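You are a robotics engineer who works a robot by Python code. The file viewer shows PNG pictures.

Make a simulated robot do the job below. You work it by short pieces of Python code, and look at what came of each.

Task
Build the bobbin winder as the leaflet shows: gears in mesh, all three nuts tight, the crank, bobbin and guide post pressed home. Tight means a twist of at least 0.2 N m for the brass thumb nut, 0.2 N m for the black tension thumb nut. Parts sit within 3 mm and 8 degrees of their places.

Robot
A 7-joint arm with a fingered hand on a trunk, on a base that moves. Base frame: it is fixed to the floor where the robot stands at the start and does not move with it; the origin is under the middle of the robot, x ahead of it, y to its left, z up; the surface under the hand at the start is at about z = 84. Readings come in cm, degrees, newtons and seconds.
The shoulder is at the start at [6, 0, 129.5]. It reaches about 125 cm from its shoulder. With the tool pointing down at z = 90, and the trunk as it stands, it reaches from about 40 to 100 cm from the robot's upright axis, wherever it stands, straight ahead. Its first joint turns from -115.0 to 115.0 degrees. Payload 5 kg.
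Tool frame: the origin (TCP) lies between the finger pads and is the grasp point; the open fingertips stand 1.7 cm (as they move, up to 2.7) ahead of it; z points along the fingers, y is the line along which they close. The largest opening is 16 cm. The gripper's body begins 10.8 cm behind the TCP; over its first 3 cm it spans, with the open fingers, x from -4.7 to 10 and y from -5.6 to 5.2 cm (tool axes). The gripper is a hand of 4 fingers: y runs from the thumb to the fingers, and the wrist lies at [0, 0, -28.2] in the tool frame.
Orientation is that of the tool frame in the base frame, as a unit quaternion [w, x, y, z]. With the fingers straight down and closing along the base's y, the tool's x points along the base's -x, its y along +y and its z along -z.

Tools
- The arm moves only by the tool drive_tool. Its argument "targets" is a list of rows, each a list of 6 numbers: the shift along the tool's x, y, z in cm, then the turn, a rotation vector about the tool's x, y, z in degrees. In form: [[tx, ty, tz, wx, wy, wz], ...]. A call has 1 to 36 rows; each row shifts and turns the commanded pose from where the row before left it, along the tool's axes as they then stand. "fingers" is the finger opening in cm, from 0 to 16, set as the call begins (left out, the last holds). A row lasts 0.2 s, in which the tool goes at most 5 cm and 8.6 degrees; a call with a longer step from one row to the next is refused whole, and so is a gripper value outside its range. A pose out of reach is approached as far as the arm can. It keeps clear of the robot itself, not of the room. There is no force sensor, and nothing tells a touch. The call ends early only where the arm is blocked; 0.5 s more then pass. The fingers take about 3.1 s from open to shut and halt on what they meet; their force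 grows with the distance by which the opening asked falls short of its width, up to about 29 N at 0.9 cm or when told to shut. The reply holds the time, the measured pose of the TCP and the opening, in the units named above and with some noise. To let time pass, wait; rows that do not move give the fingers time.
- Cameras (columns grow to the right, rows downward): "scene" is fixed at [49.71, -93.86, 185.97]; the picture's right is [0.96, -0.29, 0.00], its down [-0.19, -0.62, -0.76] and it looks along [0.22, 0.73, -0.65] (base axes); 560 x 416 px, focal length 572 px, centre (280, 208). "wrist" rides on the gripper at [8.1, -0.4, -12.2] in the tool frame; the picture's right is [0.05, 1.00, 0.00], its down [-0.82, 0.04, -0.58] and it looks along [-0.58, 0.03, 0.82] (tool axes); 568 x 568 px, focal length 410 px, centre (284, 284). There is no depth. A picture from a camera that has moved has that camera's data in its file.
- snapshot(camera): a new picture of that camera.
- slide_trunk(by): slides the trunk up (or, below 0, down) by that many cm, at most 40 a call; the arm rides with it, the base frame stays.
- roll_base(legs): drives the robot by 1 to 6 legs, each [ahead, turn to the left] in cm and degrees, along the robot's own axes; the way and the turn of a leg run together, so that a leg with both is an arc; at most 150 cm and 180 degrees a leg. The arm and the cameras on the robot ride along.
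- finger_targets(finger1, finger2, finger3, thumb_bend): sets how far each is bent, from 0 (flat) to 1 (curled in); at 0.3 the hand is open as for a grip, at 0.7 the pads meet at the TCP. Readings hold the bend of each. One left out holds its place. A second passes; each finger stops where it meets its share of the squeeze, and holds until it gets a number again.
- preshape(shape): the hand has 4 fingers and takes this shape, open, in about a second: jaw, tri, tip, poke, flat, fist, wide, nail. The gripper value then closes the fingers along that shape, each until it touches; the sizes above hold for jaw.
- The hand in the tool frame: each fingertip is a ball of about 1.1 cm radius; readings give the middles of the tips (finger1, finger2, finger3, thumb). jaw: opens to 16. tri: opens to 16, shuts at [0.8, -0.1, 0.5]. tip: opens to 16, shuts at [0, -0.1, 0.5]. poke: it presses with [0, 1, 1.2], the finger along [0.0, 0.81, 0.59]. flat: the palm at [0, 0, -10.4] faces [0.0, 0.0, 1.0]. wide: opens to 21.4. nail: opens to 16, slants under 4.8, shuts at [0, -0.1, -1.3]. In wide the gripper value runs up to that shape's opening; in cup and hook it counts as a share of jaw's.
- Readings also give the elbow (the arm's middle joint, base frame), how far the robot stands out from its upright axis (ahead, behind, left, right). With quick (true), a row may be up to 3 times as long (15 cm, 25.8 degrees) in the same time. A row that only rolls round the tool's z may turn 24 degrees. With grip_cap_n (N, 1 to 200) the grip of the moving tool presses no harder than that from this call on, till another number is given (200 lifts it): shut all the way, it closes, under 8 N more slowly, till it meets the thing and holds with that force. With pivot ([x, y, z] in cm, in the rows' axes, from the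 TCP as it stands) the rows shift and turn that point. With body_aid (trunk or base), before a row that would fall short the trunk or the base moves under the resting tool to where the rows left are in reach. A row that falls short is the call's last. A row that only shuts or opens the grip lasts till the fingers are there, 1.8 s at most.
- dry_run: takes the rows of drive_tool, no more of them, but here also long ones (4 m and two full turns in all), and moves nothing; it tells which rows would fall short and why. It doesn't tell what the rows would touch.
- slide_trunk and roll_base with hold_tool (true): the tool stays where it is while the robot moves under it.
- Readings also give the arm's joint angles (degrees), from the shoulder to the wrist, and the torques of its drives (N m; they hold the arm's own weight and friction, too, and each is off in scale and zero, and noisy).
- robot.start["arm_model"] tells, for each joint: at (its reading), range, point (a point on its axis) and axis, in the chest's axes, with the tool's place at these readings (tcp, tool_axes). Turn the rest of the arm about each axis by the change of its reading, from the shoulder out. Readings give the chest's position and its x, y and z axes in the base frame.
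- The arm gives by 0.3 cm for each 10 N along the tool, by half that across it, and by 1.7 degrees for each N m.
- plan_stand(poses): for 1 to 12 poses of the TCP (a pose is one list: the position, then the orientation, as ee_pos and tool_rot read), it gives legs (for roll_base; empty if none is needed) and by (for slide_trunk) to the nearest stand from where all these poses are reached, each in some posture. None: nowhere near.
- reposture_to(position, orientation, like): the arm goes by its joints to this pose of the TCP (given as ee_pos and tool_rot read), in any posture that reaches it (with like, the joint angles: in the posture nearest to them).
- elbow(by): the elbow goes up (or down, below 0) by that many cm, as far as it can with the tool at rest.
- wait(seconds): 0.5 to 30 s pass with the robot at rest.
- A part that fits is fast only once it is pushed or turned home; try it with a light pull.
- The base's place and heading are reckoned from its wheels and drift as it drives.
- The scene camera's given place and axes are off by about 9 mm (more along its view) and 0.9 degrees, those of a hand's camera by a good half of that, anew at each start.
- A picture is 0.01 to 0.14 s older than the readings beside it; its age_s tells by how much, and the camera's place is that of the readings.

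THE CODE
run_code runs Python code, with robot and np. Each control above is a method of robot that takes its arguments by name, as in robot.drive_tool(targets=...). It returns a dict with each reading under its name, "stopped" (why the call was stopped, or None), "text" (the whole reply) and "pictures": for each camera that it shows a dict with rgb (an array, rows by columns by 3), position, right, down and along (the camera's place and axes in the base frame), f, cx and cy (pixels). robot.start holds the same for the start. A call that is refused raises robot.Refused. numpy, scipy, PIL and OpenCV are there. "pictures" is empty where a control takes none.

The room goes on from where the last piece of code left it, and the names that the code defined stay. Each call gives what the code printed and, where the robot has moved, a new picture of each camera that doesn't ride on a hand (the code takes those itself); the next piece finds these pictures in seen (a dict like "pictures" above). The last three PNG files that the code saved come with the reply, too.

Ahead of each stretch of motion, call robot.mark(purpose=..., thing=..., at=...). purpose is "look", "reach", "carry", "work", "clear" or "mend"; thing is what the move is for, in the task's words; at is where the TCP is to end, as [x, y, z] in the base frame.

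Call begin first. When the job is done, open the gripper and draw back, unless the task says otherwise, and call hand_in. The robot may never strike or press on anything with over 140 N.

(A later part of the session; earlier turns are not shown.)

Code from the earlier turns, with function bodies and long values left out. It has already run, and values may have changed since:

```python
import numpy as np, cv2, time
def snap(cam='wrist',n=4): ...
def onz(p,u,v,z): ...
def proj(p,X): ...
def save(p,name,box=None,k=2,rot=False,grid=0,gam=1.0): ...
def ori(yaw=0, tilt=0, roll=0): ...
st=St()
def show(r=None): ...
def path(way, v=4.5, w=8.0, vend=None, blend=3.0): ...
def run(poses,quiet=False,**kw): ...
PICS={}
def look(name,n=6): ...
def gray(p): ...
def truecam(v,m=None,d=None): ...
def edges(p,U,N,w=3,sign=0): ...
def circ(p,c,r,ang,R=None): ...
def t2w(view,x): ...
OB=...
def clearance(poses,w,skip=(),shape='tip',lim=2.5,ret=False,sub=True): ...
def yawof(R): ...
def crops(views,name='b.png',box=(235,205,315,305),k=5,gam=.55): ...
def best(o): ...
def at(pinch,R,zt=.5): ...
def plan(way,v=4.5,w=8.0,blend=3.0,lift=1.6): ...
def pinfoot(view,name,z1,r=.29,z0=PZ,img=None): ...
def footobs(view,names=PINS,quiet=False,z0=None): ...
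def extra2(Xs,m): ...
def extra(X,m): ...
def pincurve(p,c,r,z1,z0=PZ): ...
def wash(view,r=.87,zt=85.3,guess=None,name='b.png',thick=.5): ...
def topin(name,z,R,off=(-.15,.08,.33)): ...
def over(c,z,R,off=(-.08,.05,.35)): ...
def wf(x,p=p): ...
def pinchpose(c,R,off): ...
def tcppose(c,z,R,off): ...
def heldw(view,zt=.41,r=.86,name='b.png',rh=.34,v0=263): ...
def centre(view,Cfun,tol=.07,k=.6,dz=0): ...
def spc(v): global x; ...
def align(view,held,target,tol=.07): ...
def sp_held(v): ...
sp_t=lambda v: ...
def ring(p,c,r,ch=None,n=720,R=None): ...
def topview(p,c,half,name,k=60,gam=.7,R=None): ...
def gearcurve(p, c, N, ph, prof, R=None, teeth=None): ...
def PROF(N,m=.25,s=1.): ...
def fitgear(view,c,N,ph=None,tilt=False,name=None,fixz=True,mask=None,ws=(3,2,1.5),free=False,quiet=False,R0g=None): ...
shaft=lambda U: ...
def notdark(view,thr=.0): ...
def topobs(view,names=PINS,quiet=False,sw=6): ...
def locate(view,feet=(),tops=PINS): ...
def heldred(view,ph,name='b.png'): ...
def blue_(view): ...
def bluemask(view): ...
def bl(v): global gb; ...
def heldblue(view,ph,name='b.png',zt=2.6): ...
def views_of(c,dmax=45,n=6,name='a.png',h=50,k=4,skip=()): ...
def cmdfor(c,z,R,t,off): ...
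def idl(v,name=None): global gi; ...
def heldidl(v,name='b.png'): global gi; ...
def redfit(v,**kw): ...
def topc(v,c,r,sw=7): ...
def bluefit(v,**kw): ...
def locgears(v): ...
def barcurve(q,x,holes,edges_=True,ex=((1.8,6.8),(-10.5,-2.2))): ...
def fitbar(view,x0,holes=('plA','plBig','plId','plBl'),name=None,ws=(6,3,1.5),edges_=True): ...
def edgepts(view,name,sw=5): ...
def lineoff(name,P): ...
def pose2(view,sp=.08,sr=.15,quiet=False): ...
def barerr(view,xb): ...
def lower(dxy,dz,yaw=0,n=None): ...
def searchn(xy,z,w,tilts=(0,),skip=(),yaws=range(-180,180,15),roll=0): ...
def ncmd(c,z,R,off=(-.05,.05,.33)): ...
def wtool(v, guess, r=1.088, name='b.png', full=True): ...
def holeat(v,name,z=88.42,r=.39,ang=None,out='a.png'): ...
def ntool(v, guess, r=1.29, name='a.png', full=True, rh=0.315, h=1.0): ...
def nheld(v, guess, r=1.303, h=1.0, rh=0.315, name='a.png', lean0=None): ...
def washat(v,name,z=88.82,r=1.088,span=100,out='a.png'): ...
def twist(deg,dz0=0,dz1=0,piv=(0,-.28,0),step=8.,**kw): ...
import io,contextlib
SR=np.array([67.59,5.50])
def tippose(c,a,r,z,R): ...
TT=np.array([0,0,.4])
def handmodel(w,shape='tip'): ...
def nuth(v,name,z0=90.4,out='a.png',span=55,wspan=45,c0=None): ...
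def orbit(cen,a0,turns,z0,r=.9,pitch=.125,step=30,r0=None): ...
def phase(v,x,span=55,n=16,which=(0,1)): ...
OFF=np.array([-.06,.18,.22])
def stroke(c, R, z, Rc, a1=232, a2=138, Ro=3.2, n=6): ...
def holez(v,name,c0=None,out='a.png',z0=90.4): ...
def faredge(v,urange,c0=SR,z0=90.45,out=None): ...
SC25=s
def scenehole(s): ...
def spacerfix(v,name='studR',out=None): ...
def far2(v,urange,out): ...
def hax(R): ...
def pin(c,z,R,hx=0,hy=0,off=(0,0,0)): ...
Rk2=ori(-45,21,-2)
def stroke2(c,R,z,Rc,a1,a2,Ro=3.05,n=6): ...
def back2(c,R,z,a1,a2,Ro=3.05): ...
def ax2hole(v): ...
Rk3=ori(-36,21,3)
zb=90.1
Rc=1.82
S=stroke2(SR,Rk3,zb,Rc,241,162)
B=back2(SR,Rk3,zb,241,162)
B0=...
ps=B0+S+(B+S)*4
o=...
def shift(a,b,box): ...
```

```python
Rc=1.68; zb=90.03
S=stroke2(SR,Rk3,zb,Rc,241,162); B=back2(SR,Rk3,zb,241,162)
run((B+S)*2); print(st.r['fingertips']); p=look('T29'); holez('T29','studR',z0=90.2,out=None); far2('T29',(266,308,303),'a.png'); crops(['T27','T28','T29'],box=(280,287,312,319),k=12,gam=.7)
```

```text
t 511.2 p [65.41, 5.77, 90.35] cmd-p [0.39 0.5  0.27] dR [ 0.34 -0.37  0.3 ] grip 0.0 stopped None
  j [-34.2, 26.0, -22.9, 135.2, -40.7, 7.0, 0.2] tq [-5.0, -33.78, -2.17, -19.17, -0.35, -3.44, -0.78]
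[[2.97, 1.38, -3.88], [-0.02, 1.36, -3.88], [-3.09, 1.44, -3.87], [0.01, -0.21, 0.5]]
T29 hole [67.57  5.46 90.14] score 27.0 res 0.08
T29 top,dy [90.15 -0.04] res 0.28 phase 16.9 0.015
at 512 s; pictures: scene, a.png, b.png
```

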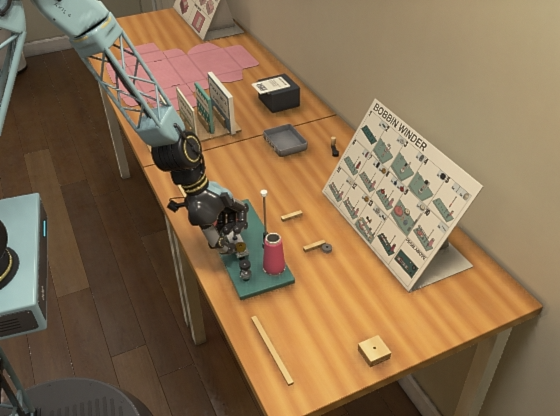

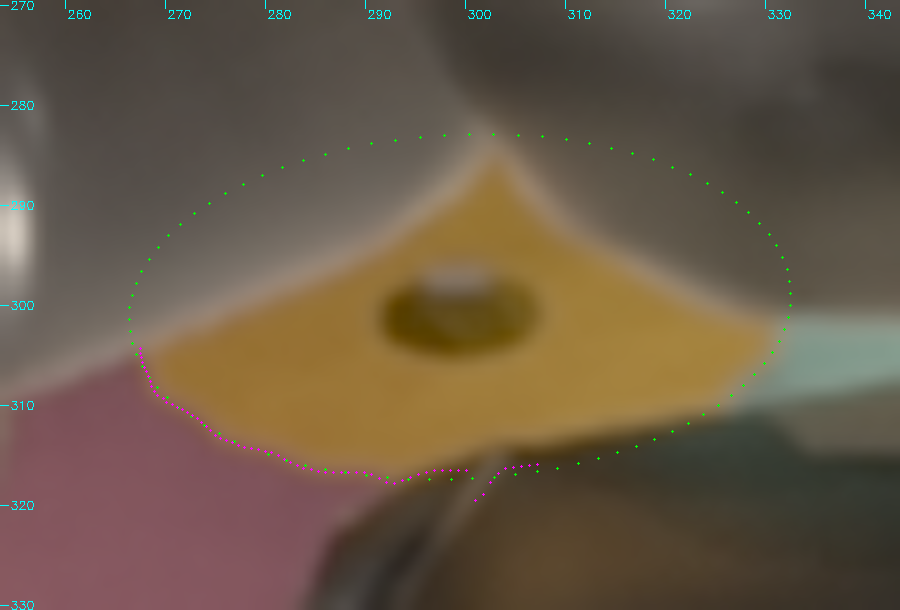

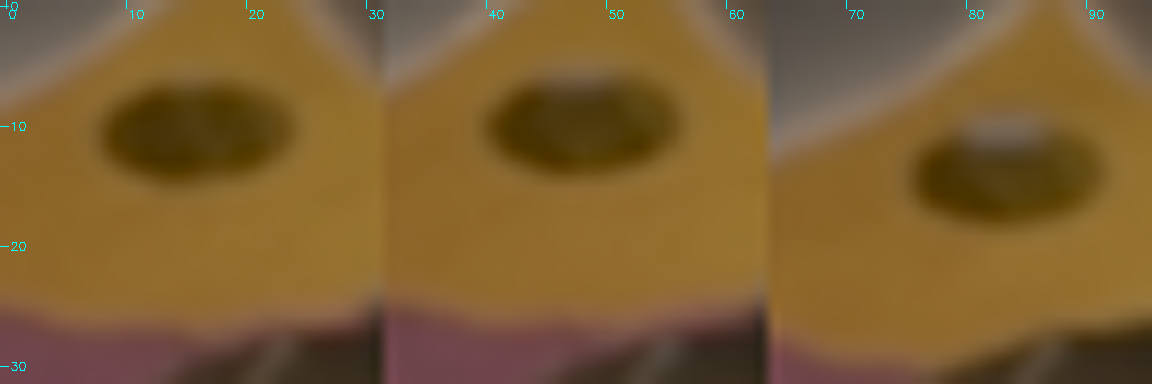

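```python
zb=89.98
S=stroke2(SR,Rk3,zb,Rc,241,162); B=back2(SR,Rk3,zb,241,162)
run((B+S)*2); print(st.r['fingertips']); p=look('T30'); holez('T30','studR',z0=90.1,out=None); far2('T30',(266,296,305),'a.png'); crops(['T28','T29','T30'],box=(280,287,312,319),k=12,gam=.7)
```

```text
t 517.1 p [65.78, 5.36, 90.37] cmd-p [0.02 0.91 0.2 ] dR [ 0.74 -0.5   0.49] grip 0.0 stopped None
  j [-33.2, 26.3, -21.9, 134.7, -44.4, 7.8, 3.7] tq [-12.44, -31.58, 7.75, -16.0, 0.07, -4.87, -0.57]
[[2.97, 1.38, -3.88], [-0.02, 1.36, -3.88], [-3.09, 1.44, -3.87], [0.01, -1.11, 0.92]]
T30 hole [67.58  5.49 90.2 ] score 15.7 res 0.16
T30 top,dy [90.21  0.  ] res 0.23 phase 0.7 0.023
at 517 s; pictures: scene, a.png, b.png
```

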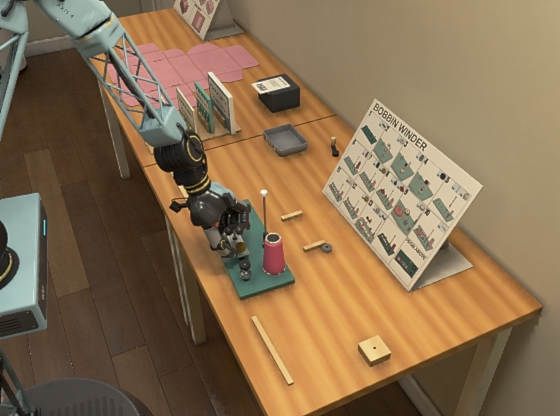

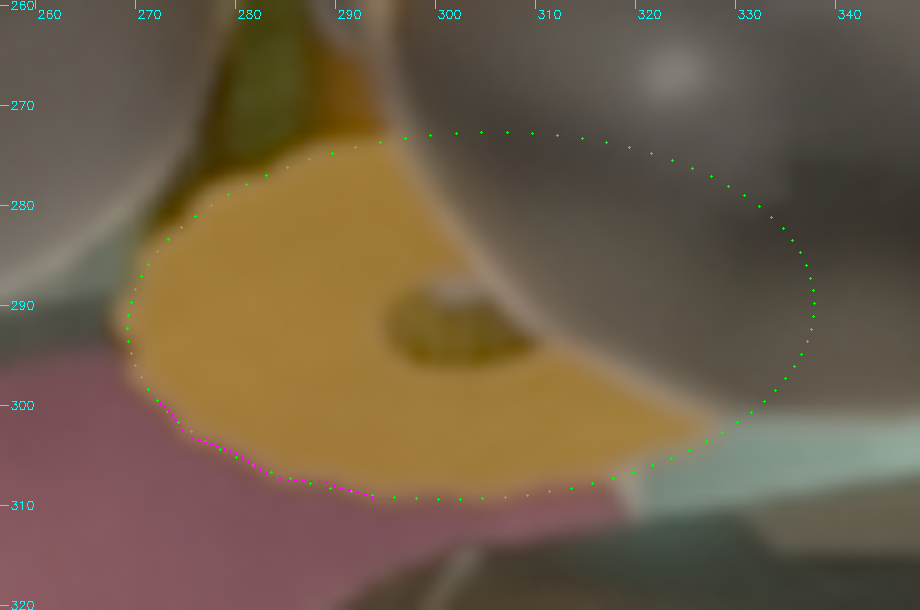

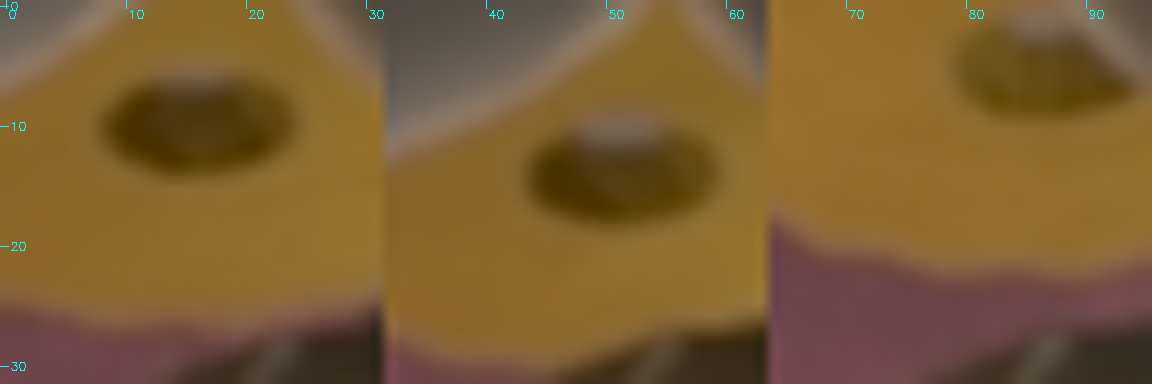

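```python
OB['nutR']=(*SR,1.32,90.22); SL=np.array([65.84,24.25])
print('thumb',t2w('T30',st.r['fingertips'][3]))
for R_ in [ori(-45,21,3),ori(-55,21,3),ori(-65,18,3),ori(-65,12,3)]:
  for a1,a2 in ((250,150),(240,140),(235,130)):
    ps=stroke2(SL,R_,90.1,2.2,a1,a2,n=7)+back2(SL,R_,90.1,a1,a2)
    print(round(yawof(R_)),a1,end=' '); clearance([(p_-OFF,R2_) for p_,R2_ in ps],0,skip=['table','studL','wwL','spL'],shape='poke',lim=1.6)
```

```text
thumb [65.35  4.37 89.32]
-45 250 clear 13 [('nutL', -0.4, 'ttip', 7), ('bridge', 0.43, 'ttip', 12), ('red', 0.88, 'ttip', 12), ('redG', 1.22, 'ttip', 12)]
-45 240 clear 13 [('nutL', -0.4, 'ttip', 6), ('bridge', 0.43, 'ttip', 2), ('redG', 1.22, 'ttip', 12), ('red', 1.36, 'ttip', 12)]
-45 235 clear 13 [('nutL', -0.4, 'ttip', 7), ('bridge', 0.43, 'ttip', 2), ('redG', 1.22, 'ttip', 12), ('red', 1.59, 'ttip', 0)]
-55 250 clear 13 [('nutL', -0.4, 'ttip', 7), ('bridge', 0.43, 'ttip', 12), ('red', 0.9, 'ttip', 12), ('redG', 1.22, 'ttip', 12)]
-55 240 clear 13 [('nutL', -0.4, 'ttip', 6), ('bridge', 0.43, 'ttip', 2), ('redG', 1.22, 'ttip', 12), ('red', 1.36, 'ttip', 12)]
-55 235 clear 13 [('nutL', -0.4, 'ttip', 7), ('bridge', 0.43, 'ttip', 2), ('redG', 1.22, 'ttip', 12)]
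-65 250 clear 13 [('nutL', -0.4, 'ttip', 7), ('bridge', 0.43, 'ttip', 12), ('red', 0.9, 'ttip', 12), ('redG', 1.22, 'ttip', 12)]
-65 240 clear 13 [('nutL', -0.4, 'ttip', 6), ('bridge', 0.43, 'ttip', 2), ('redG', 1.22, 'ttip', 12), ('red', 1.36, 'ttip', 12)]
-65 235 clear 13 [('nutL', -0.4, 'ttip', 7), ('bridge', 0.43, 'ttip', 2), ('redG', 1.22, 'ttip', 12)]
-65 250 clear 13 [('nutL', -0.4, 'ttip', 7), ('bridge', 0.43, 'ttip', 12), ('red', 0.9, 'ttip', 12), ('redG', 1.22, 'ttip', 12)]
-65 240 clear 13 [('nutL', -0.4, 'ttip', 6), ('bridge', 0.43, 'ttip', 2), ('redG', 1.22, 'ttip', 12), ('red', 1.36, 'ttip', 12)]
-65 235 clear 13 [('nutL', -0.4, 'ttip', 7), ('bridge', 0.43, 'ttip', 2), ('redG', 1.22, 'ttip', 12)]
at 517 s; pictures: none, as the robot has not moved
```

```python
Rk4=ori(-62,18,3); Rc=1.7; zb=90.2
def backL(c,R,z,a1,a2,Ro=3.05):
    return [tippose(c,a2-2,Ro-.35,z,R)]+[tippose(c,a,Ro,z,R) for a in np.linspace(a2+10,a1,5)]
S=stroke2(SL,Rk4,zb,Rc,243,145,n=7); B=backL(SL,Rk4,zb,243,145)
st0=tippose(SL,243,3.15,zb,Rk4)
out=[tippose(SR,185,2.4,90.05,Rk3),tippose(SR,192,3.2,90.5,Rk3),tippose(SR,188,3.7,91.8,Rk3)]
p0=st.cp.copy(); st.cp=out[-1][0]
mid=path([(np.array([62.0,9,94.4]),ori(-42,20,3)),(st0[0]+[-1.9,-1.5,3.8],ori(-58,18,3)),(st0[0]+[-.4,0,1.0],Rk4),st0],v=3.2,blend=2); st.cp=p0
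o=clearance([(p_-OFF,R2_) for p_,R2_ in out[1:]+mid],0,skip=['table','studL','wwL','spL','studR','wwR','spR'],shape='poke',lim=2,ret=True); print(o,len(mid))
if o[0][0][0]>.35:
    robot.mark(purpose='reach',thing='brass thumb nut',at=[float(v) for v in st0[0]-OFF])
    run(out+mid); p=look('T31',4); print(st.r['fingertips'][3], t2w('T31',TT))
    save(p,'a.png',k=2,gam=.6)
```

```text
[((0.53, 'ttip', 9), 'bridge'), ((0.59, 'ttip', 9), 'nutL'), ((0.65, 'ttip', 0), 'nutR'), ((1.17, 'ttip', 9), 'red'), ((1.32, 'ttip', 9), 'redG')] 8
t 520.0 p [64.5, 21.59, 90.46] cmd-p [-0.23  0.13  0.34] dR [ 0.19  0.1  -0.23] grip 0.0 stopped None
  j [-44.0, 30.3, -14.2, 122.3, -23.8, 28.3, 24.1] tq [-2.87, -35.12, -3.15, -9.01, -0.28, -0.14, -0.47]
[-0.04, 0.08, 0.47] [64.48 21.68 90.08]
at 520 s; pictures: scene, a.png
```

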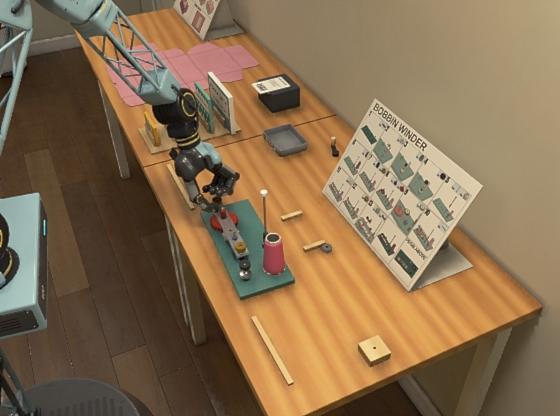

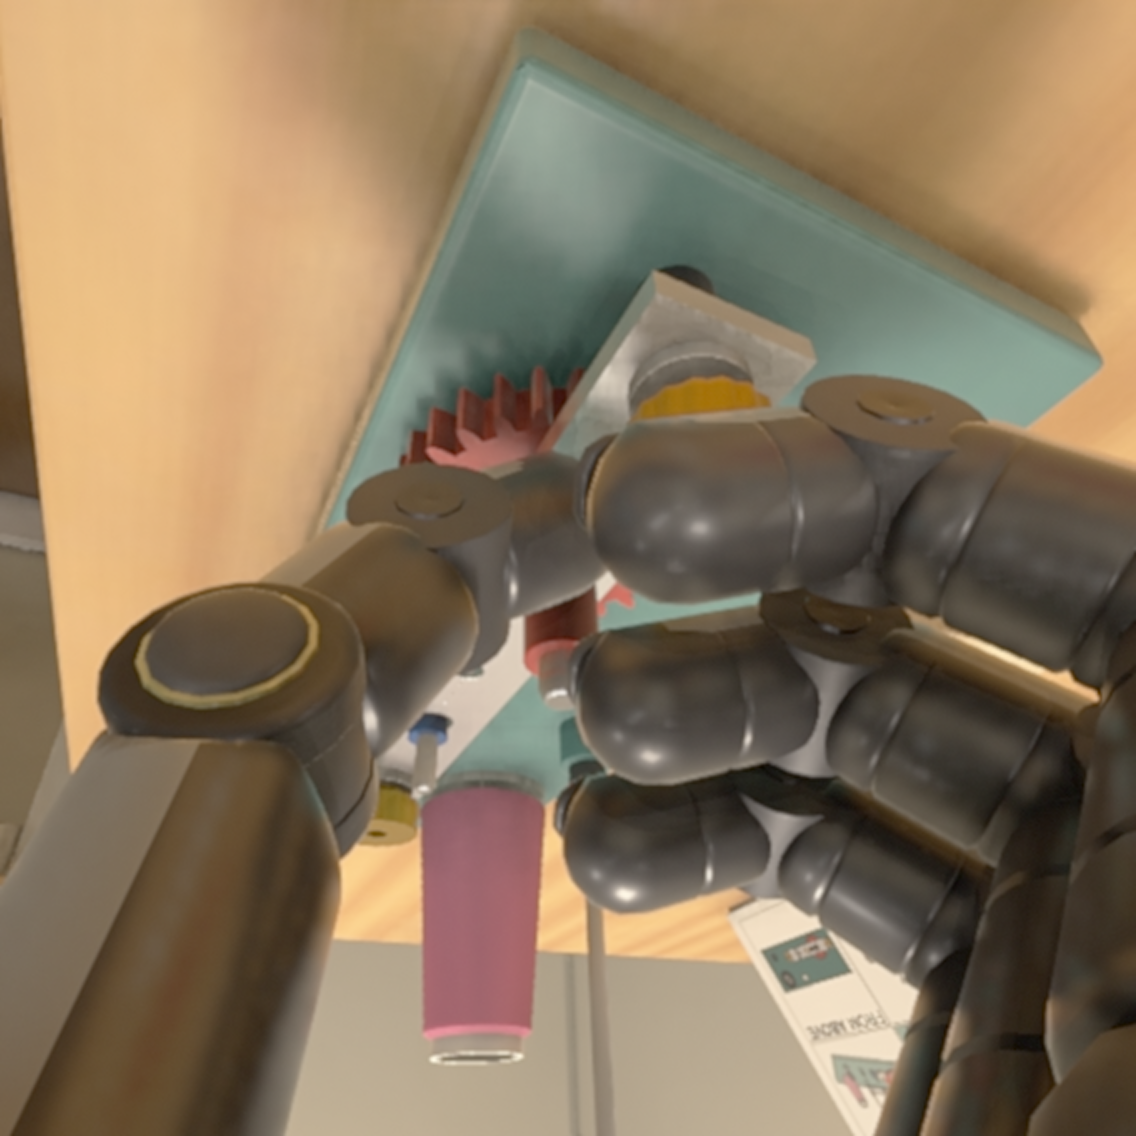

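```python
OFF=np.array([-.13,.08,.32]); zb=90.17
S=stroke2(SL,Rk4,zb,Rc,243,145,n=7); B=backL(SL,Rk4,zb,243,145)
robot.mark(purpose='work',thing='brass thumb nut',at=[float(v) for v in S[-1][0]-OFF])
run(S+B+S,quiet=True); look('T32',4); show(); holez('T32','studL',c0=SL,out=None)
run((B+S)*2); print(st.r['fingertips'][3]); p=look('T33'); holez('T33','studL',c0=SL,z0=90.3); crops(['T32','T33'],box=(260,275,335,325),k=7,gam=.7)
```

```text
t 524.9 p [63.96, 25.38, 90.57] cmd-p [0.28 0.02 0.3 ] dR [ 0.09 -0.24 -0.09] grip 0.0 stopped None
  j [-46.2, 31.4, -13.1, 119.6, -22.5, 31.1, 25.9] tq [0.07, -37.8, -6.51, -16.89, -1.8, -2.05, -0.61]
T32 hole [65.82 24.23 90.42] score 44.9 res 0.06
t 531.0 p [64.0, 25.32, 90.68] cmd-p [0.24 0.08 0.19] dR [ 0.09 -0.24 -0.09] grip 0.0 stopped None
  j [-46.2, 31.4, -13.0, 119.5, -22.4, 31.2, 25.9] tq [-0.12, -38.71, -6.13, -16.65, -1.86, -1.77, -0.64]
[-0.01, -0.3, 0.57]
T33 hole [65.95 24.33 90.5 ] score 37.3 res 0.07
at 532 s; pictures: scene, a.png, b.png
```

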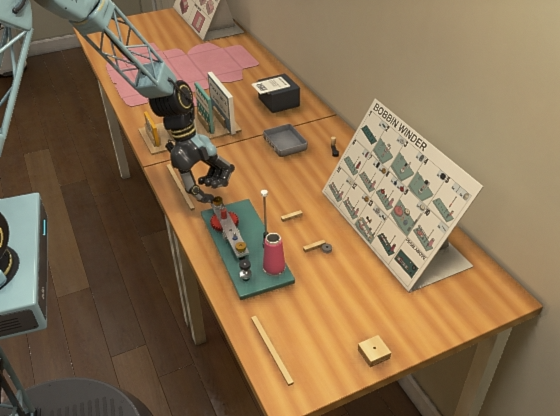

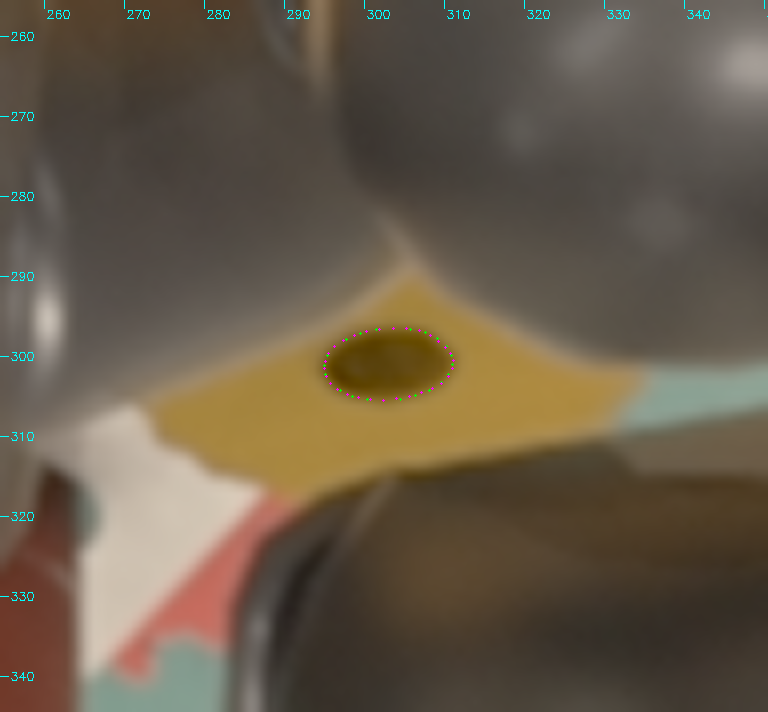

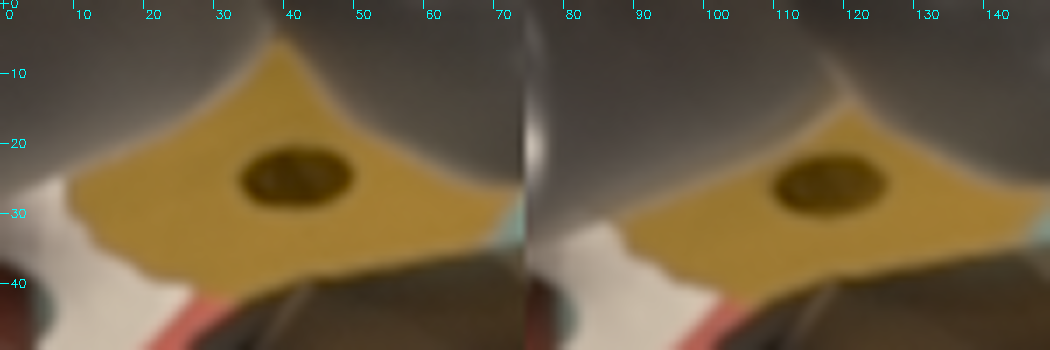

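```python
save(PICS['T33'],'c.png',k=2,gam=.6,grid=40)
def far3(v,c0,urange,out=None,z0=90.4):
    p=truecam(v); a0=np.degrees(np.arctan2(*(p['position'][:2]-c0)[::-1]))+180; A=a0+np.arange(-88,89,1.5)
    with contextlib.redirect_stdout(io.StringIO()): c=holez(v,'',c0=c0,out=None,z0=z0)
    U,N=circ(p,c,1.303,A); m=(U[:,0]>urange[0])&(U[:,0]<urange[1])&(U[:,1]>urange[2]); E,_=edges(p,U[m],N[m],2.)
    P=np.array([onz(p,u,v_,c[2]) for u,v_ in E])-c; a=np.arctan2(P[:,1],P[:,0]); rr=np.hypot(P[:,0],P[:,1]); n=16
    k=np.linalg.lstsq(np.c_[np.cos(n*a),np.sin(n*a),np.ones_like(a),a-a.mean()],rr,rcond=None)[0]
    print(v,'hole',c,'phase',round(np.degrees(np.arctan2(k[1],k[0]))/n%22.5,1),round(np.hypot(k[0],k[1]),3))
for v in ('T32','T33'):
    pose2(v); far3(v,SL,(268,287,307))
pose2('T31'); nuth('T31','studL',90.5,span=40,out='a.png'); pose2('T9'); nuth('T9','studL',90.5,out=None); print(phase('T9',np.r_[SL,90.56]))
```

```text
pose2 T32 [ 0.08  0.01  0.01 -0.   -0.02  0.01] {'front': 10, 'back': 0, 'left': 0} cost 0.6 tcp [63.96 25.42 90.49]
T32 hole [65.87 24.27 90.46] phase 16.2 0.02
pose2 T33 [-0.06 -0.   -0.01 -0.01  0.01  0.08] {'front': 16, 'back': 0, 'left': 0} cost 1.3 tcp [63.85 25.55 90.57]
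T33 hole [65.91 24.3  90.47] phase 15.3 0.017
pose2 T31 [ 0.07  0.    0.01  0.01 -0.01 -0.03] {'front': 18, 'back': 3, 'left': 0} cost 0.6 tcp [64.47 21.79 90.47]
T31 studL axis [66.09 24.15] top 90.17 res 0.37
pose2 T9 [-0.08 -0.18 -0.03  0.    0.02  0.08] {'front': 28, 'back': 15, 'left': 6} cost 2.8 tcp [65.95 23.97 89.87]
T9 studL axis [65.75 24.09] top 90.447 res 0.33
[(np.float64(14.3), np.float64(0.014)), (np.float64(0.3), np.float64(0.009))]
at 532 s; pictures: c.png, a.png
```

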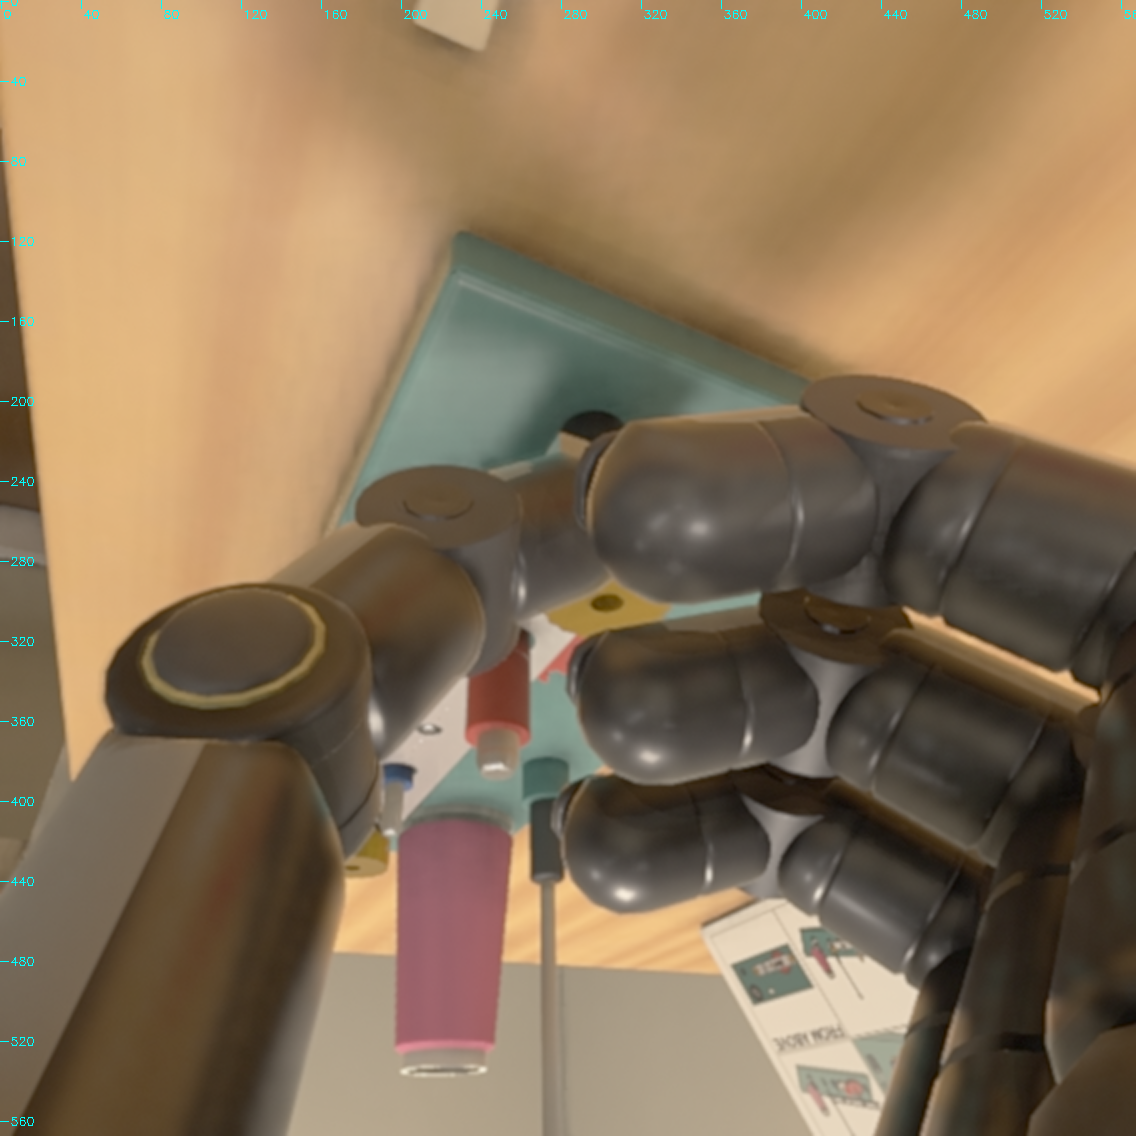

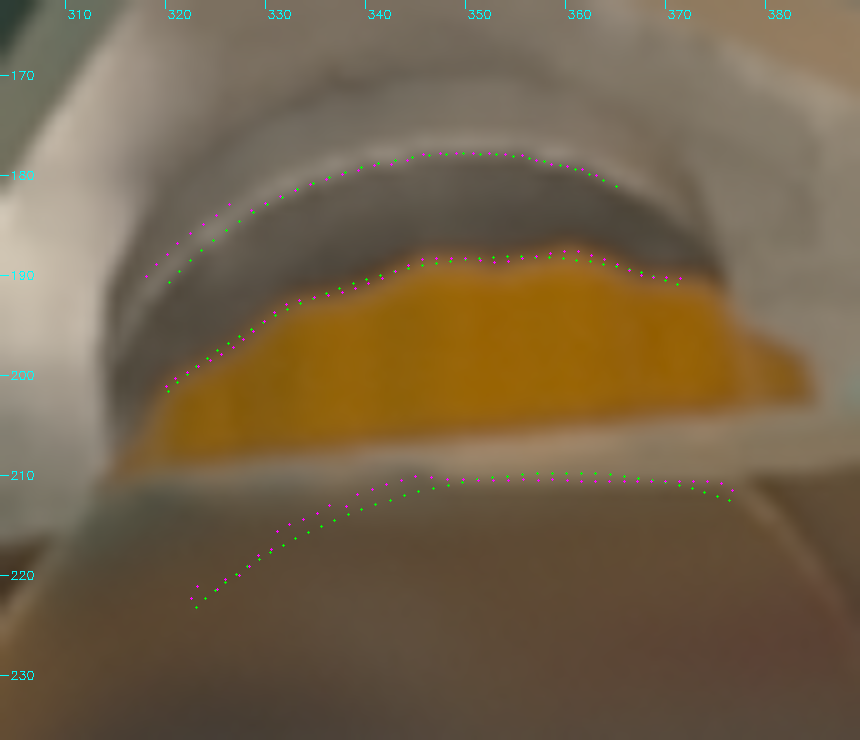

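```python
for nm,b in [('red tip',(234,356,264,392)),('spacer',(278,200,314,214)),('plate corner',(215,108,260,150)),('ax2',(205,357,224,371)),('cone top',(196,515,250,542)),('hole',(292,294,313,307)),('far edge',(270,308,287,320))]:
    try: print(nm,shift('T32','T33',b))
    except Exception as e: print(nm,'x')
crops(['T32','T33'],box=(262,285,322,325),k=9,gam=.8)
crops(['T24','T25','T26','T27','T28','T29','T30'],'a.png',box=(240,215,320,325),k=2,gam=.6)
for v in ['T24','T25','T26','T27','T28','T29','T30','T31','T32','T33']:
    q=PICS[v]; c=SR if v<'T31' else SL; b=t2w(v,q['tips'][3]); d=b[:2]-c; print(v,np.round(b,2),'R',round(np.hypot(*d),2),'az-pad',round((np.degrees(np.arctan2(d[1],d[0]))-(yawof(q['cR'])-90)+180)%360-180))
```

```text
red tip (array([-0.42,  0.98], dtype=float32), 0.958)
spacer (array([0.15, 2.51], dtype=float32), 0.986)
plate corner (array([2.71, 3.13], dtype=float32), 0.981)
ax2 x
cone top (array([-1.42,  0.79], dtype=float32), 0.924)
hole (array([0.82, 1.09], dtype=float32), 0.979)
far edge (array([0.94, 0.79], dtype=float32), 0.992)
T24 [65.33  4.99 90.04] R 2.32 az-pad -58
T25 [66.    7.4  90.41] R 2.48 az-pad -121
T26 [65.27  5.71 89.96] R 2.33 az-pad -50
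T27 [65.3   5.47 89.84] R 2.29 az-pad -53
T28 [65.43  5.5  89.79] R 2.16 az-pad -54
T29 [65.21  5.61 89.69] R 2.38 az-pad -57
T30 [65.35  4.37 89.32] R 2.51 az-pad -27
T31 [64.65 21.67 90.04] R 2.84 az-pad 37
T32 [63.8  25.11 89.97] R 2.21 az-pad -51
T33 [63.7  25.26 90.02] R 2.37 az-pad -53
at 532 s; pictures: b.png, a.png
```

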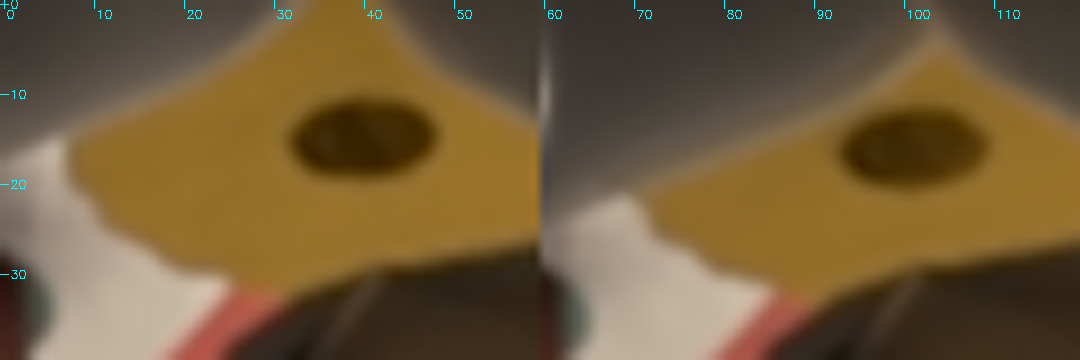

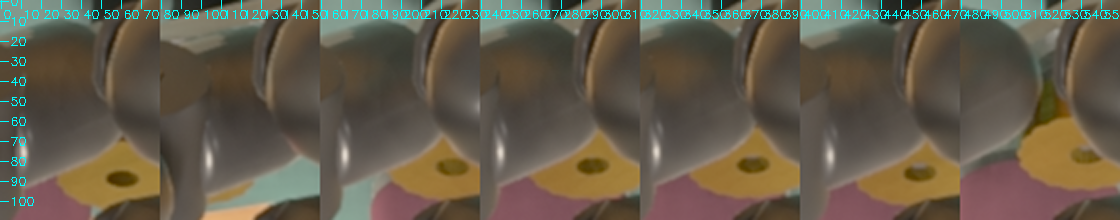

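```python
Rc=1.5; zb=90.1
S=stroke2(SL,Rk4,zb,Rc,243,147,n=8); B=backL(SL,Rk4,zb,243,147,Ro=2.95)
run((B+S)*3); print(st.r['fingertips'][3]); p=look('T34'); pose2('T34'); far3('T34',SL,(268,287,307),z0=90.3); crops(['T32','T33','T34'],box=(268,280,322,325),k=7,gam=.7)
```

```text
t 541.7 p [64.25, 25.21, 90.56] cmd-p [0.13 0.04 0.24] dR [ 0.16 -0.27  0.17] grip 0.0 stopped None
  j [-46.0, 31.4, -13.0, 119.4, -22.3, 31.3, 25.8] tq [1.44, -36.98, -6.64, -17.97, -2.02, -2.45, -0.77]
[0.0, -0.38, 0.46]
pose2 T34 [0. 0. 0. 0. 0. 0.] {'front': 0, 'back': 0, 'left': 0} cost 0.0 tcp [64.19 25.26 90.38]
T34 hole [66.   24.37 90.39] phase 18.4 0.026
at 542 s; pictures: scene, b.png
```

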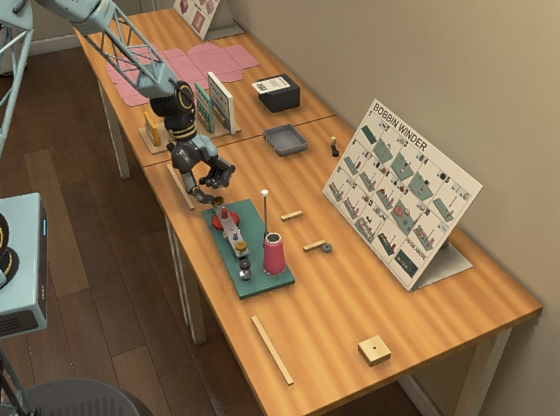

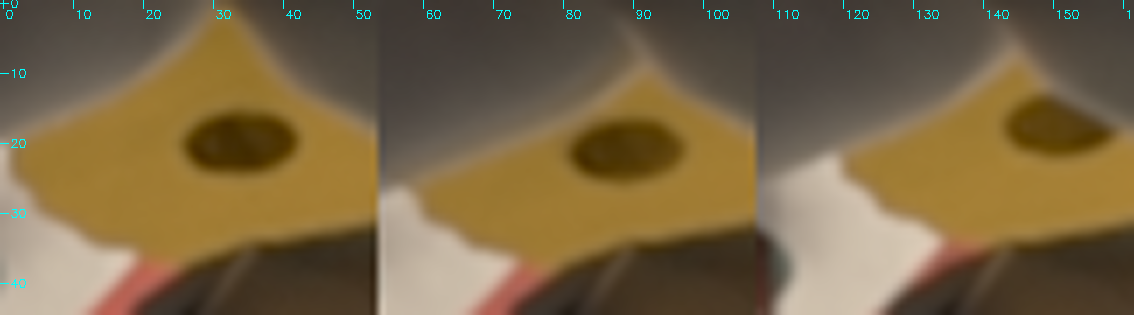

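```python
save(np.hstack([PICS['T33']['rgb'][90:560,150:420],PICS['T34']['rgb'][90:560,150:420]]),'a.png',k=2,gam=.6,grid=20)
for nm,b in [('red tip',(230,352,272,396)),('spacer',(272,196,320,214)),('plate corner',(205,100,270,160)),('cone top',(190,510,260,546)),('strip',(195,0,260,35)),('leaflet',(345,445,430,560))]:
    try: print(nm,shift('T33','T34',b))
    except Exception as e: print(nm,'x')
s=snap('scene',8); save(np.hstack([SC25['rgb'][190:305,190:305],s['rgb'][190:305,190:305]]),'b.png',k=5,gam=.8,grid=10)
def sshift(a,b,box):
    A=gray(a)[box[1]:box[3],box[0]:box[2]].astype(np.float32); B=gray(b)[box[1]:box[3],box[0]:box[2]].astype(np.float32)
    W=np.eye(2,3,dtype=np.float32); cc,W=cv2.findTransformECC(A,B,W,cv2.MOTION_TRANSLATION,(3,100,1e-6),None,1); return np.round(W[:,2],2),round(cc,3)
print('cFR',sshift(SC25,s,(232,285,254,303)),'cBR',sshift(SC25,s,(282,270,300,290)),'block',sshift(SC25,s,(355,332,395,368)))
```

```text
red tip (array([ 5.61, -1.64], dtype=float32), 0.973)
spacer (array([ 7.24, -3.76], dtype=float32), 0.982)
plate corner (array([ 7.69, -5.63], dtype=float32), 0.977)
cone top (array([ 2.12, -0.07], dtype=float32), 0.969)
strip (array([ -1.46, -10.11], dtype=float32), 0.955)
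leaflet (array([ 2.7 , -0.44], dtype=float32), 0.976)
cFR (array([-0.25, -0.25], dtype=float32), 0.882) cBR (array([0.08, 0.2 ], dtype=float32), 0.951) block (array([-0.01, -0.  ], dtype=float32), 1.0)
at 542 s; pictures: a.png, b.png
```

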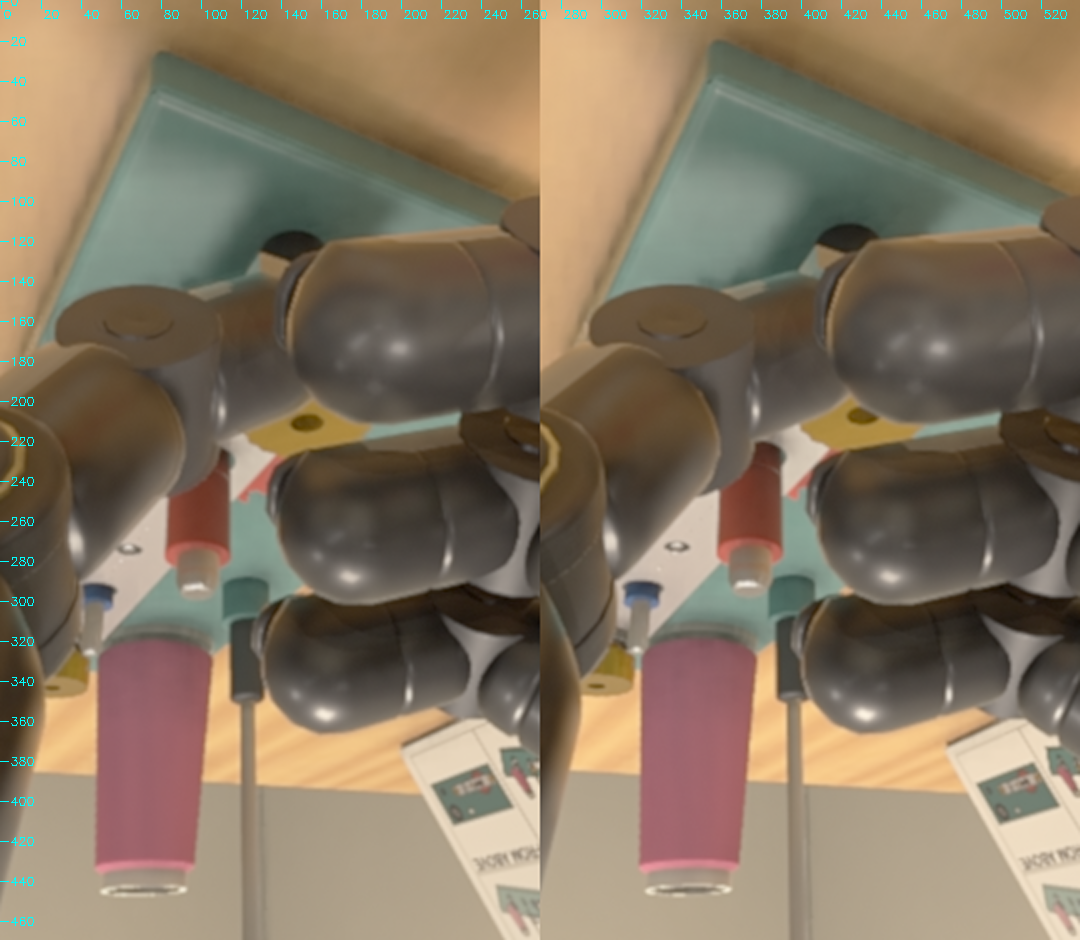

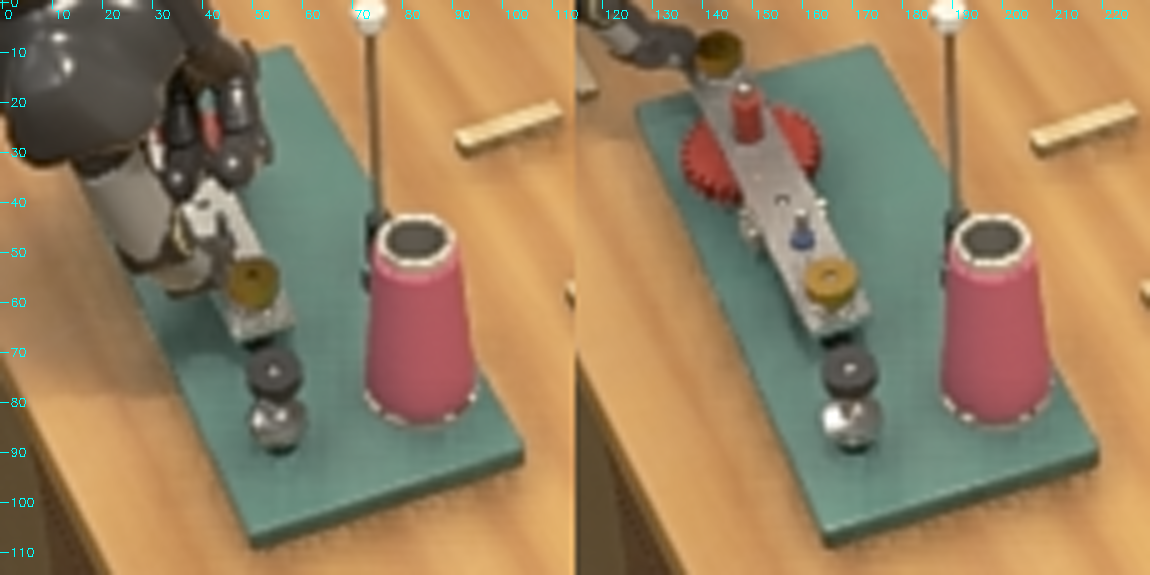

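```python
SL=np.array([66.08,24.3])
B=backL(SL,Rk4,90.15,243,150,Ro=3.1)
run(B); p=look('T35')
save(np.hstack([PICS[v]['rgb'][150:225,300:400] for v in ('T31','T35')]),'a.png',k=6,gam=.7,grid=10); save(p,'b.png',k=2,gam=.6)
```

```text
t 543.8 p [64.66, 21.59, 90.57] cmd-p [-0.19  0.13  0.28] dR [-0.03 -0.15  0.14] grip 0.0 stopped None
  j [-43.6, 30.3, -14.1, 122.0, -23.6, 28.6, 23.8] tq [-4.37, -35.15, -1.12, -10.61, -0.36, -0.03, -0.59]
at 544 s; pictures: scene, a.png, b.png
```

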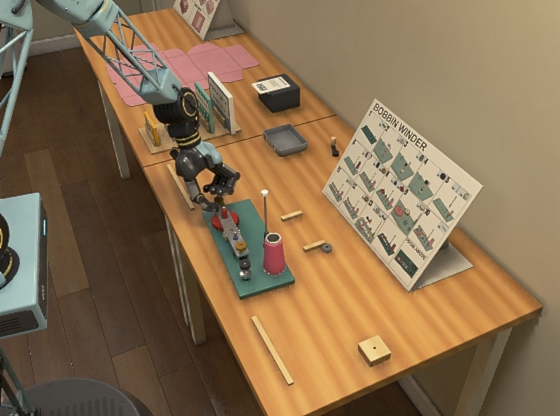

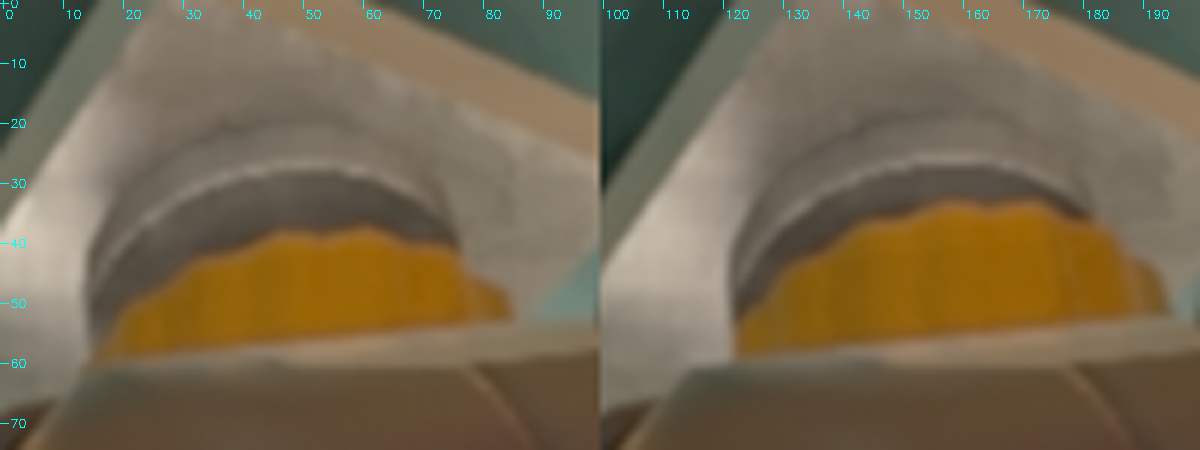

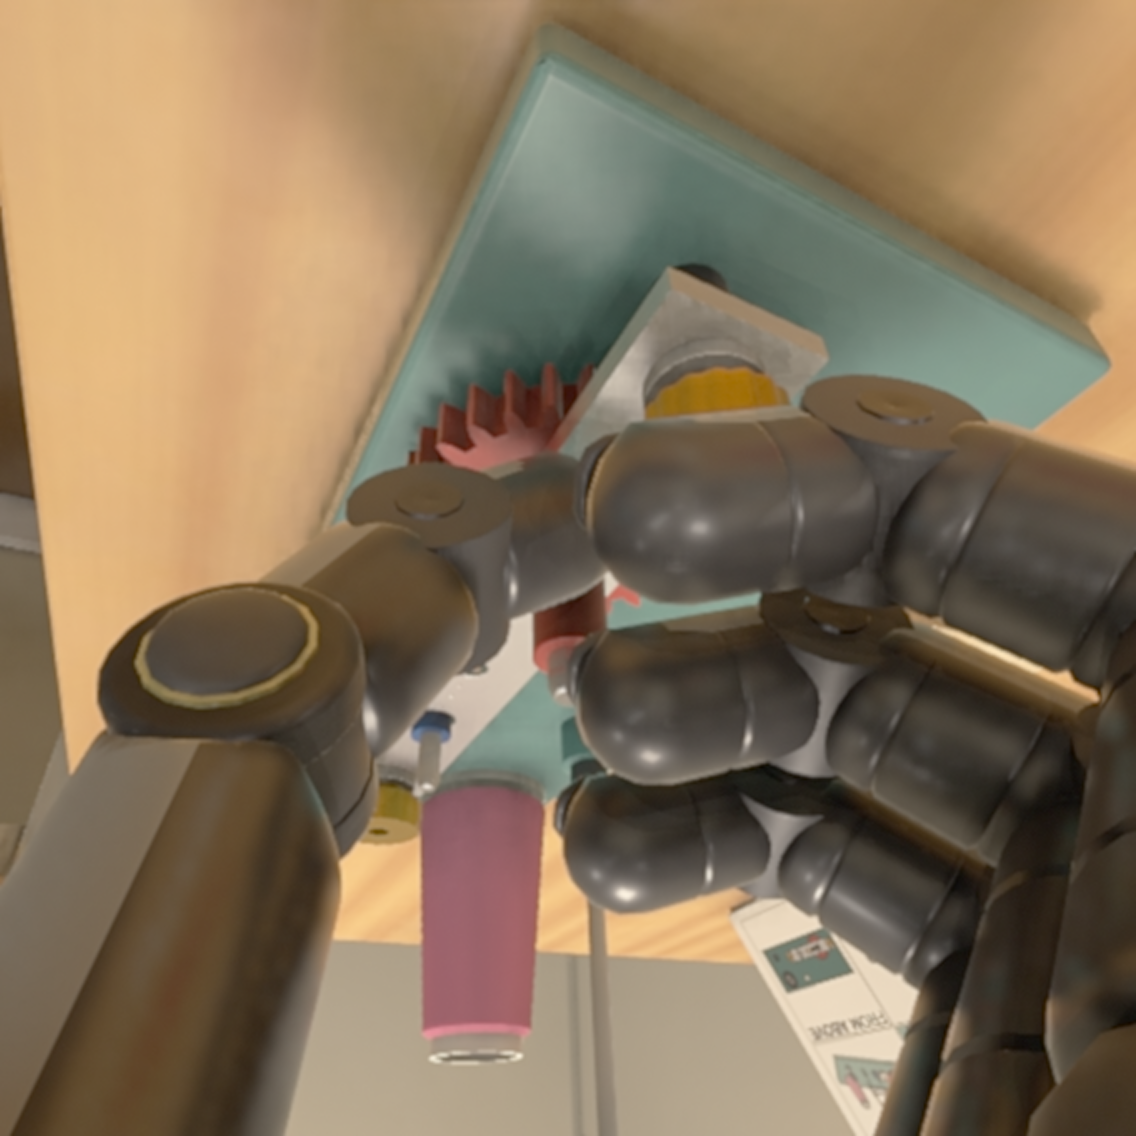

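```python
SL=np.array([66.18,24.3]); Rk5=ori(-76,18,3); zb=90.12
def loop(c,R,z,pad,r0=1.58,r1=1.75,half=35,Ro=2.9):
    S=[tippose(c,pad+half+3,2.3,z,R)]+[tippose(c,pad+a,r0+(r1-r0)*(a/half)**2,z,R) for a in np.linspace(half,-half,6)]
    B=[tippose(c,pad-half-2,2.55,z,R)]+[tippose(c,pad+a,Ro,z,R) for a in np.linspace(-half+12,half,3)]
    return S+B
L=loop(SL,Rk5,zb,192)
ps=[tippose(SL,236,3.0,zb,ori(-69,18,3)),tippose(SL,230,2.9,zb,Rk5)]+L*3
o=clearance([(p_-OFF,R2_) for p_,R2_ in ps[:14]],0,skip=['table','studL','wwL','spL','nutL'],shape='poke',lim=2,ret=True); print(o)
if o[0][0][0]>.35:
    run(ps); p=look('T36')
    save(np.hstack([PICS[v]['rgb'][150:225,300:400] for v in ('T35','T36')]),'a.png',k=6,gam=.7,grid=10); save(p,'b.png',k=2,gam=.6)
```

```text
[((0.45, 'ttip', 0), 'bridge'), ((1.24, 'ttip', 0), 'redG'), ((1.42, 'ttip', 0), 'red')]
t 551.3 p [64.5, 22.28, 90.6] cmd-p [-0.48  0.09  0.22] dR [-0.01 -0.02  0.  ] grip 0.0 stopped None
  j [-45.2, 32.0, -15.3, 118.6, -17.9, 34.2, 32.5] tq [-4.28, -34.75, -3.21, -10.53, -0.44, -0.01, -0.46]
at 551 s; pictures: scene, a.png, b.png
```

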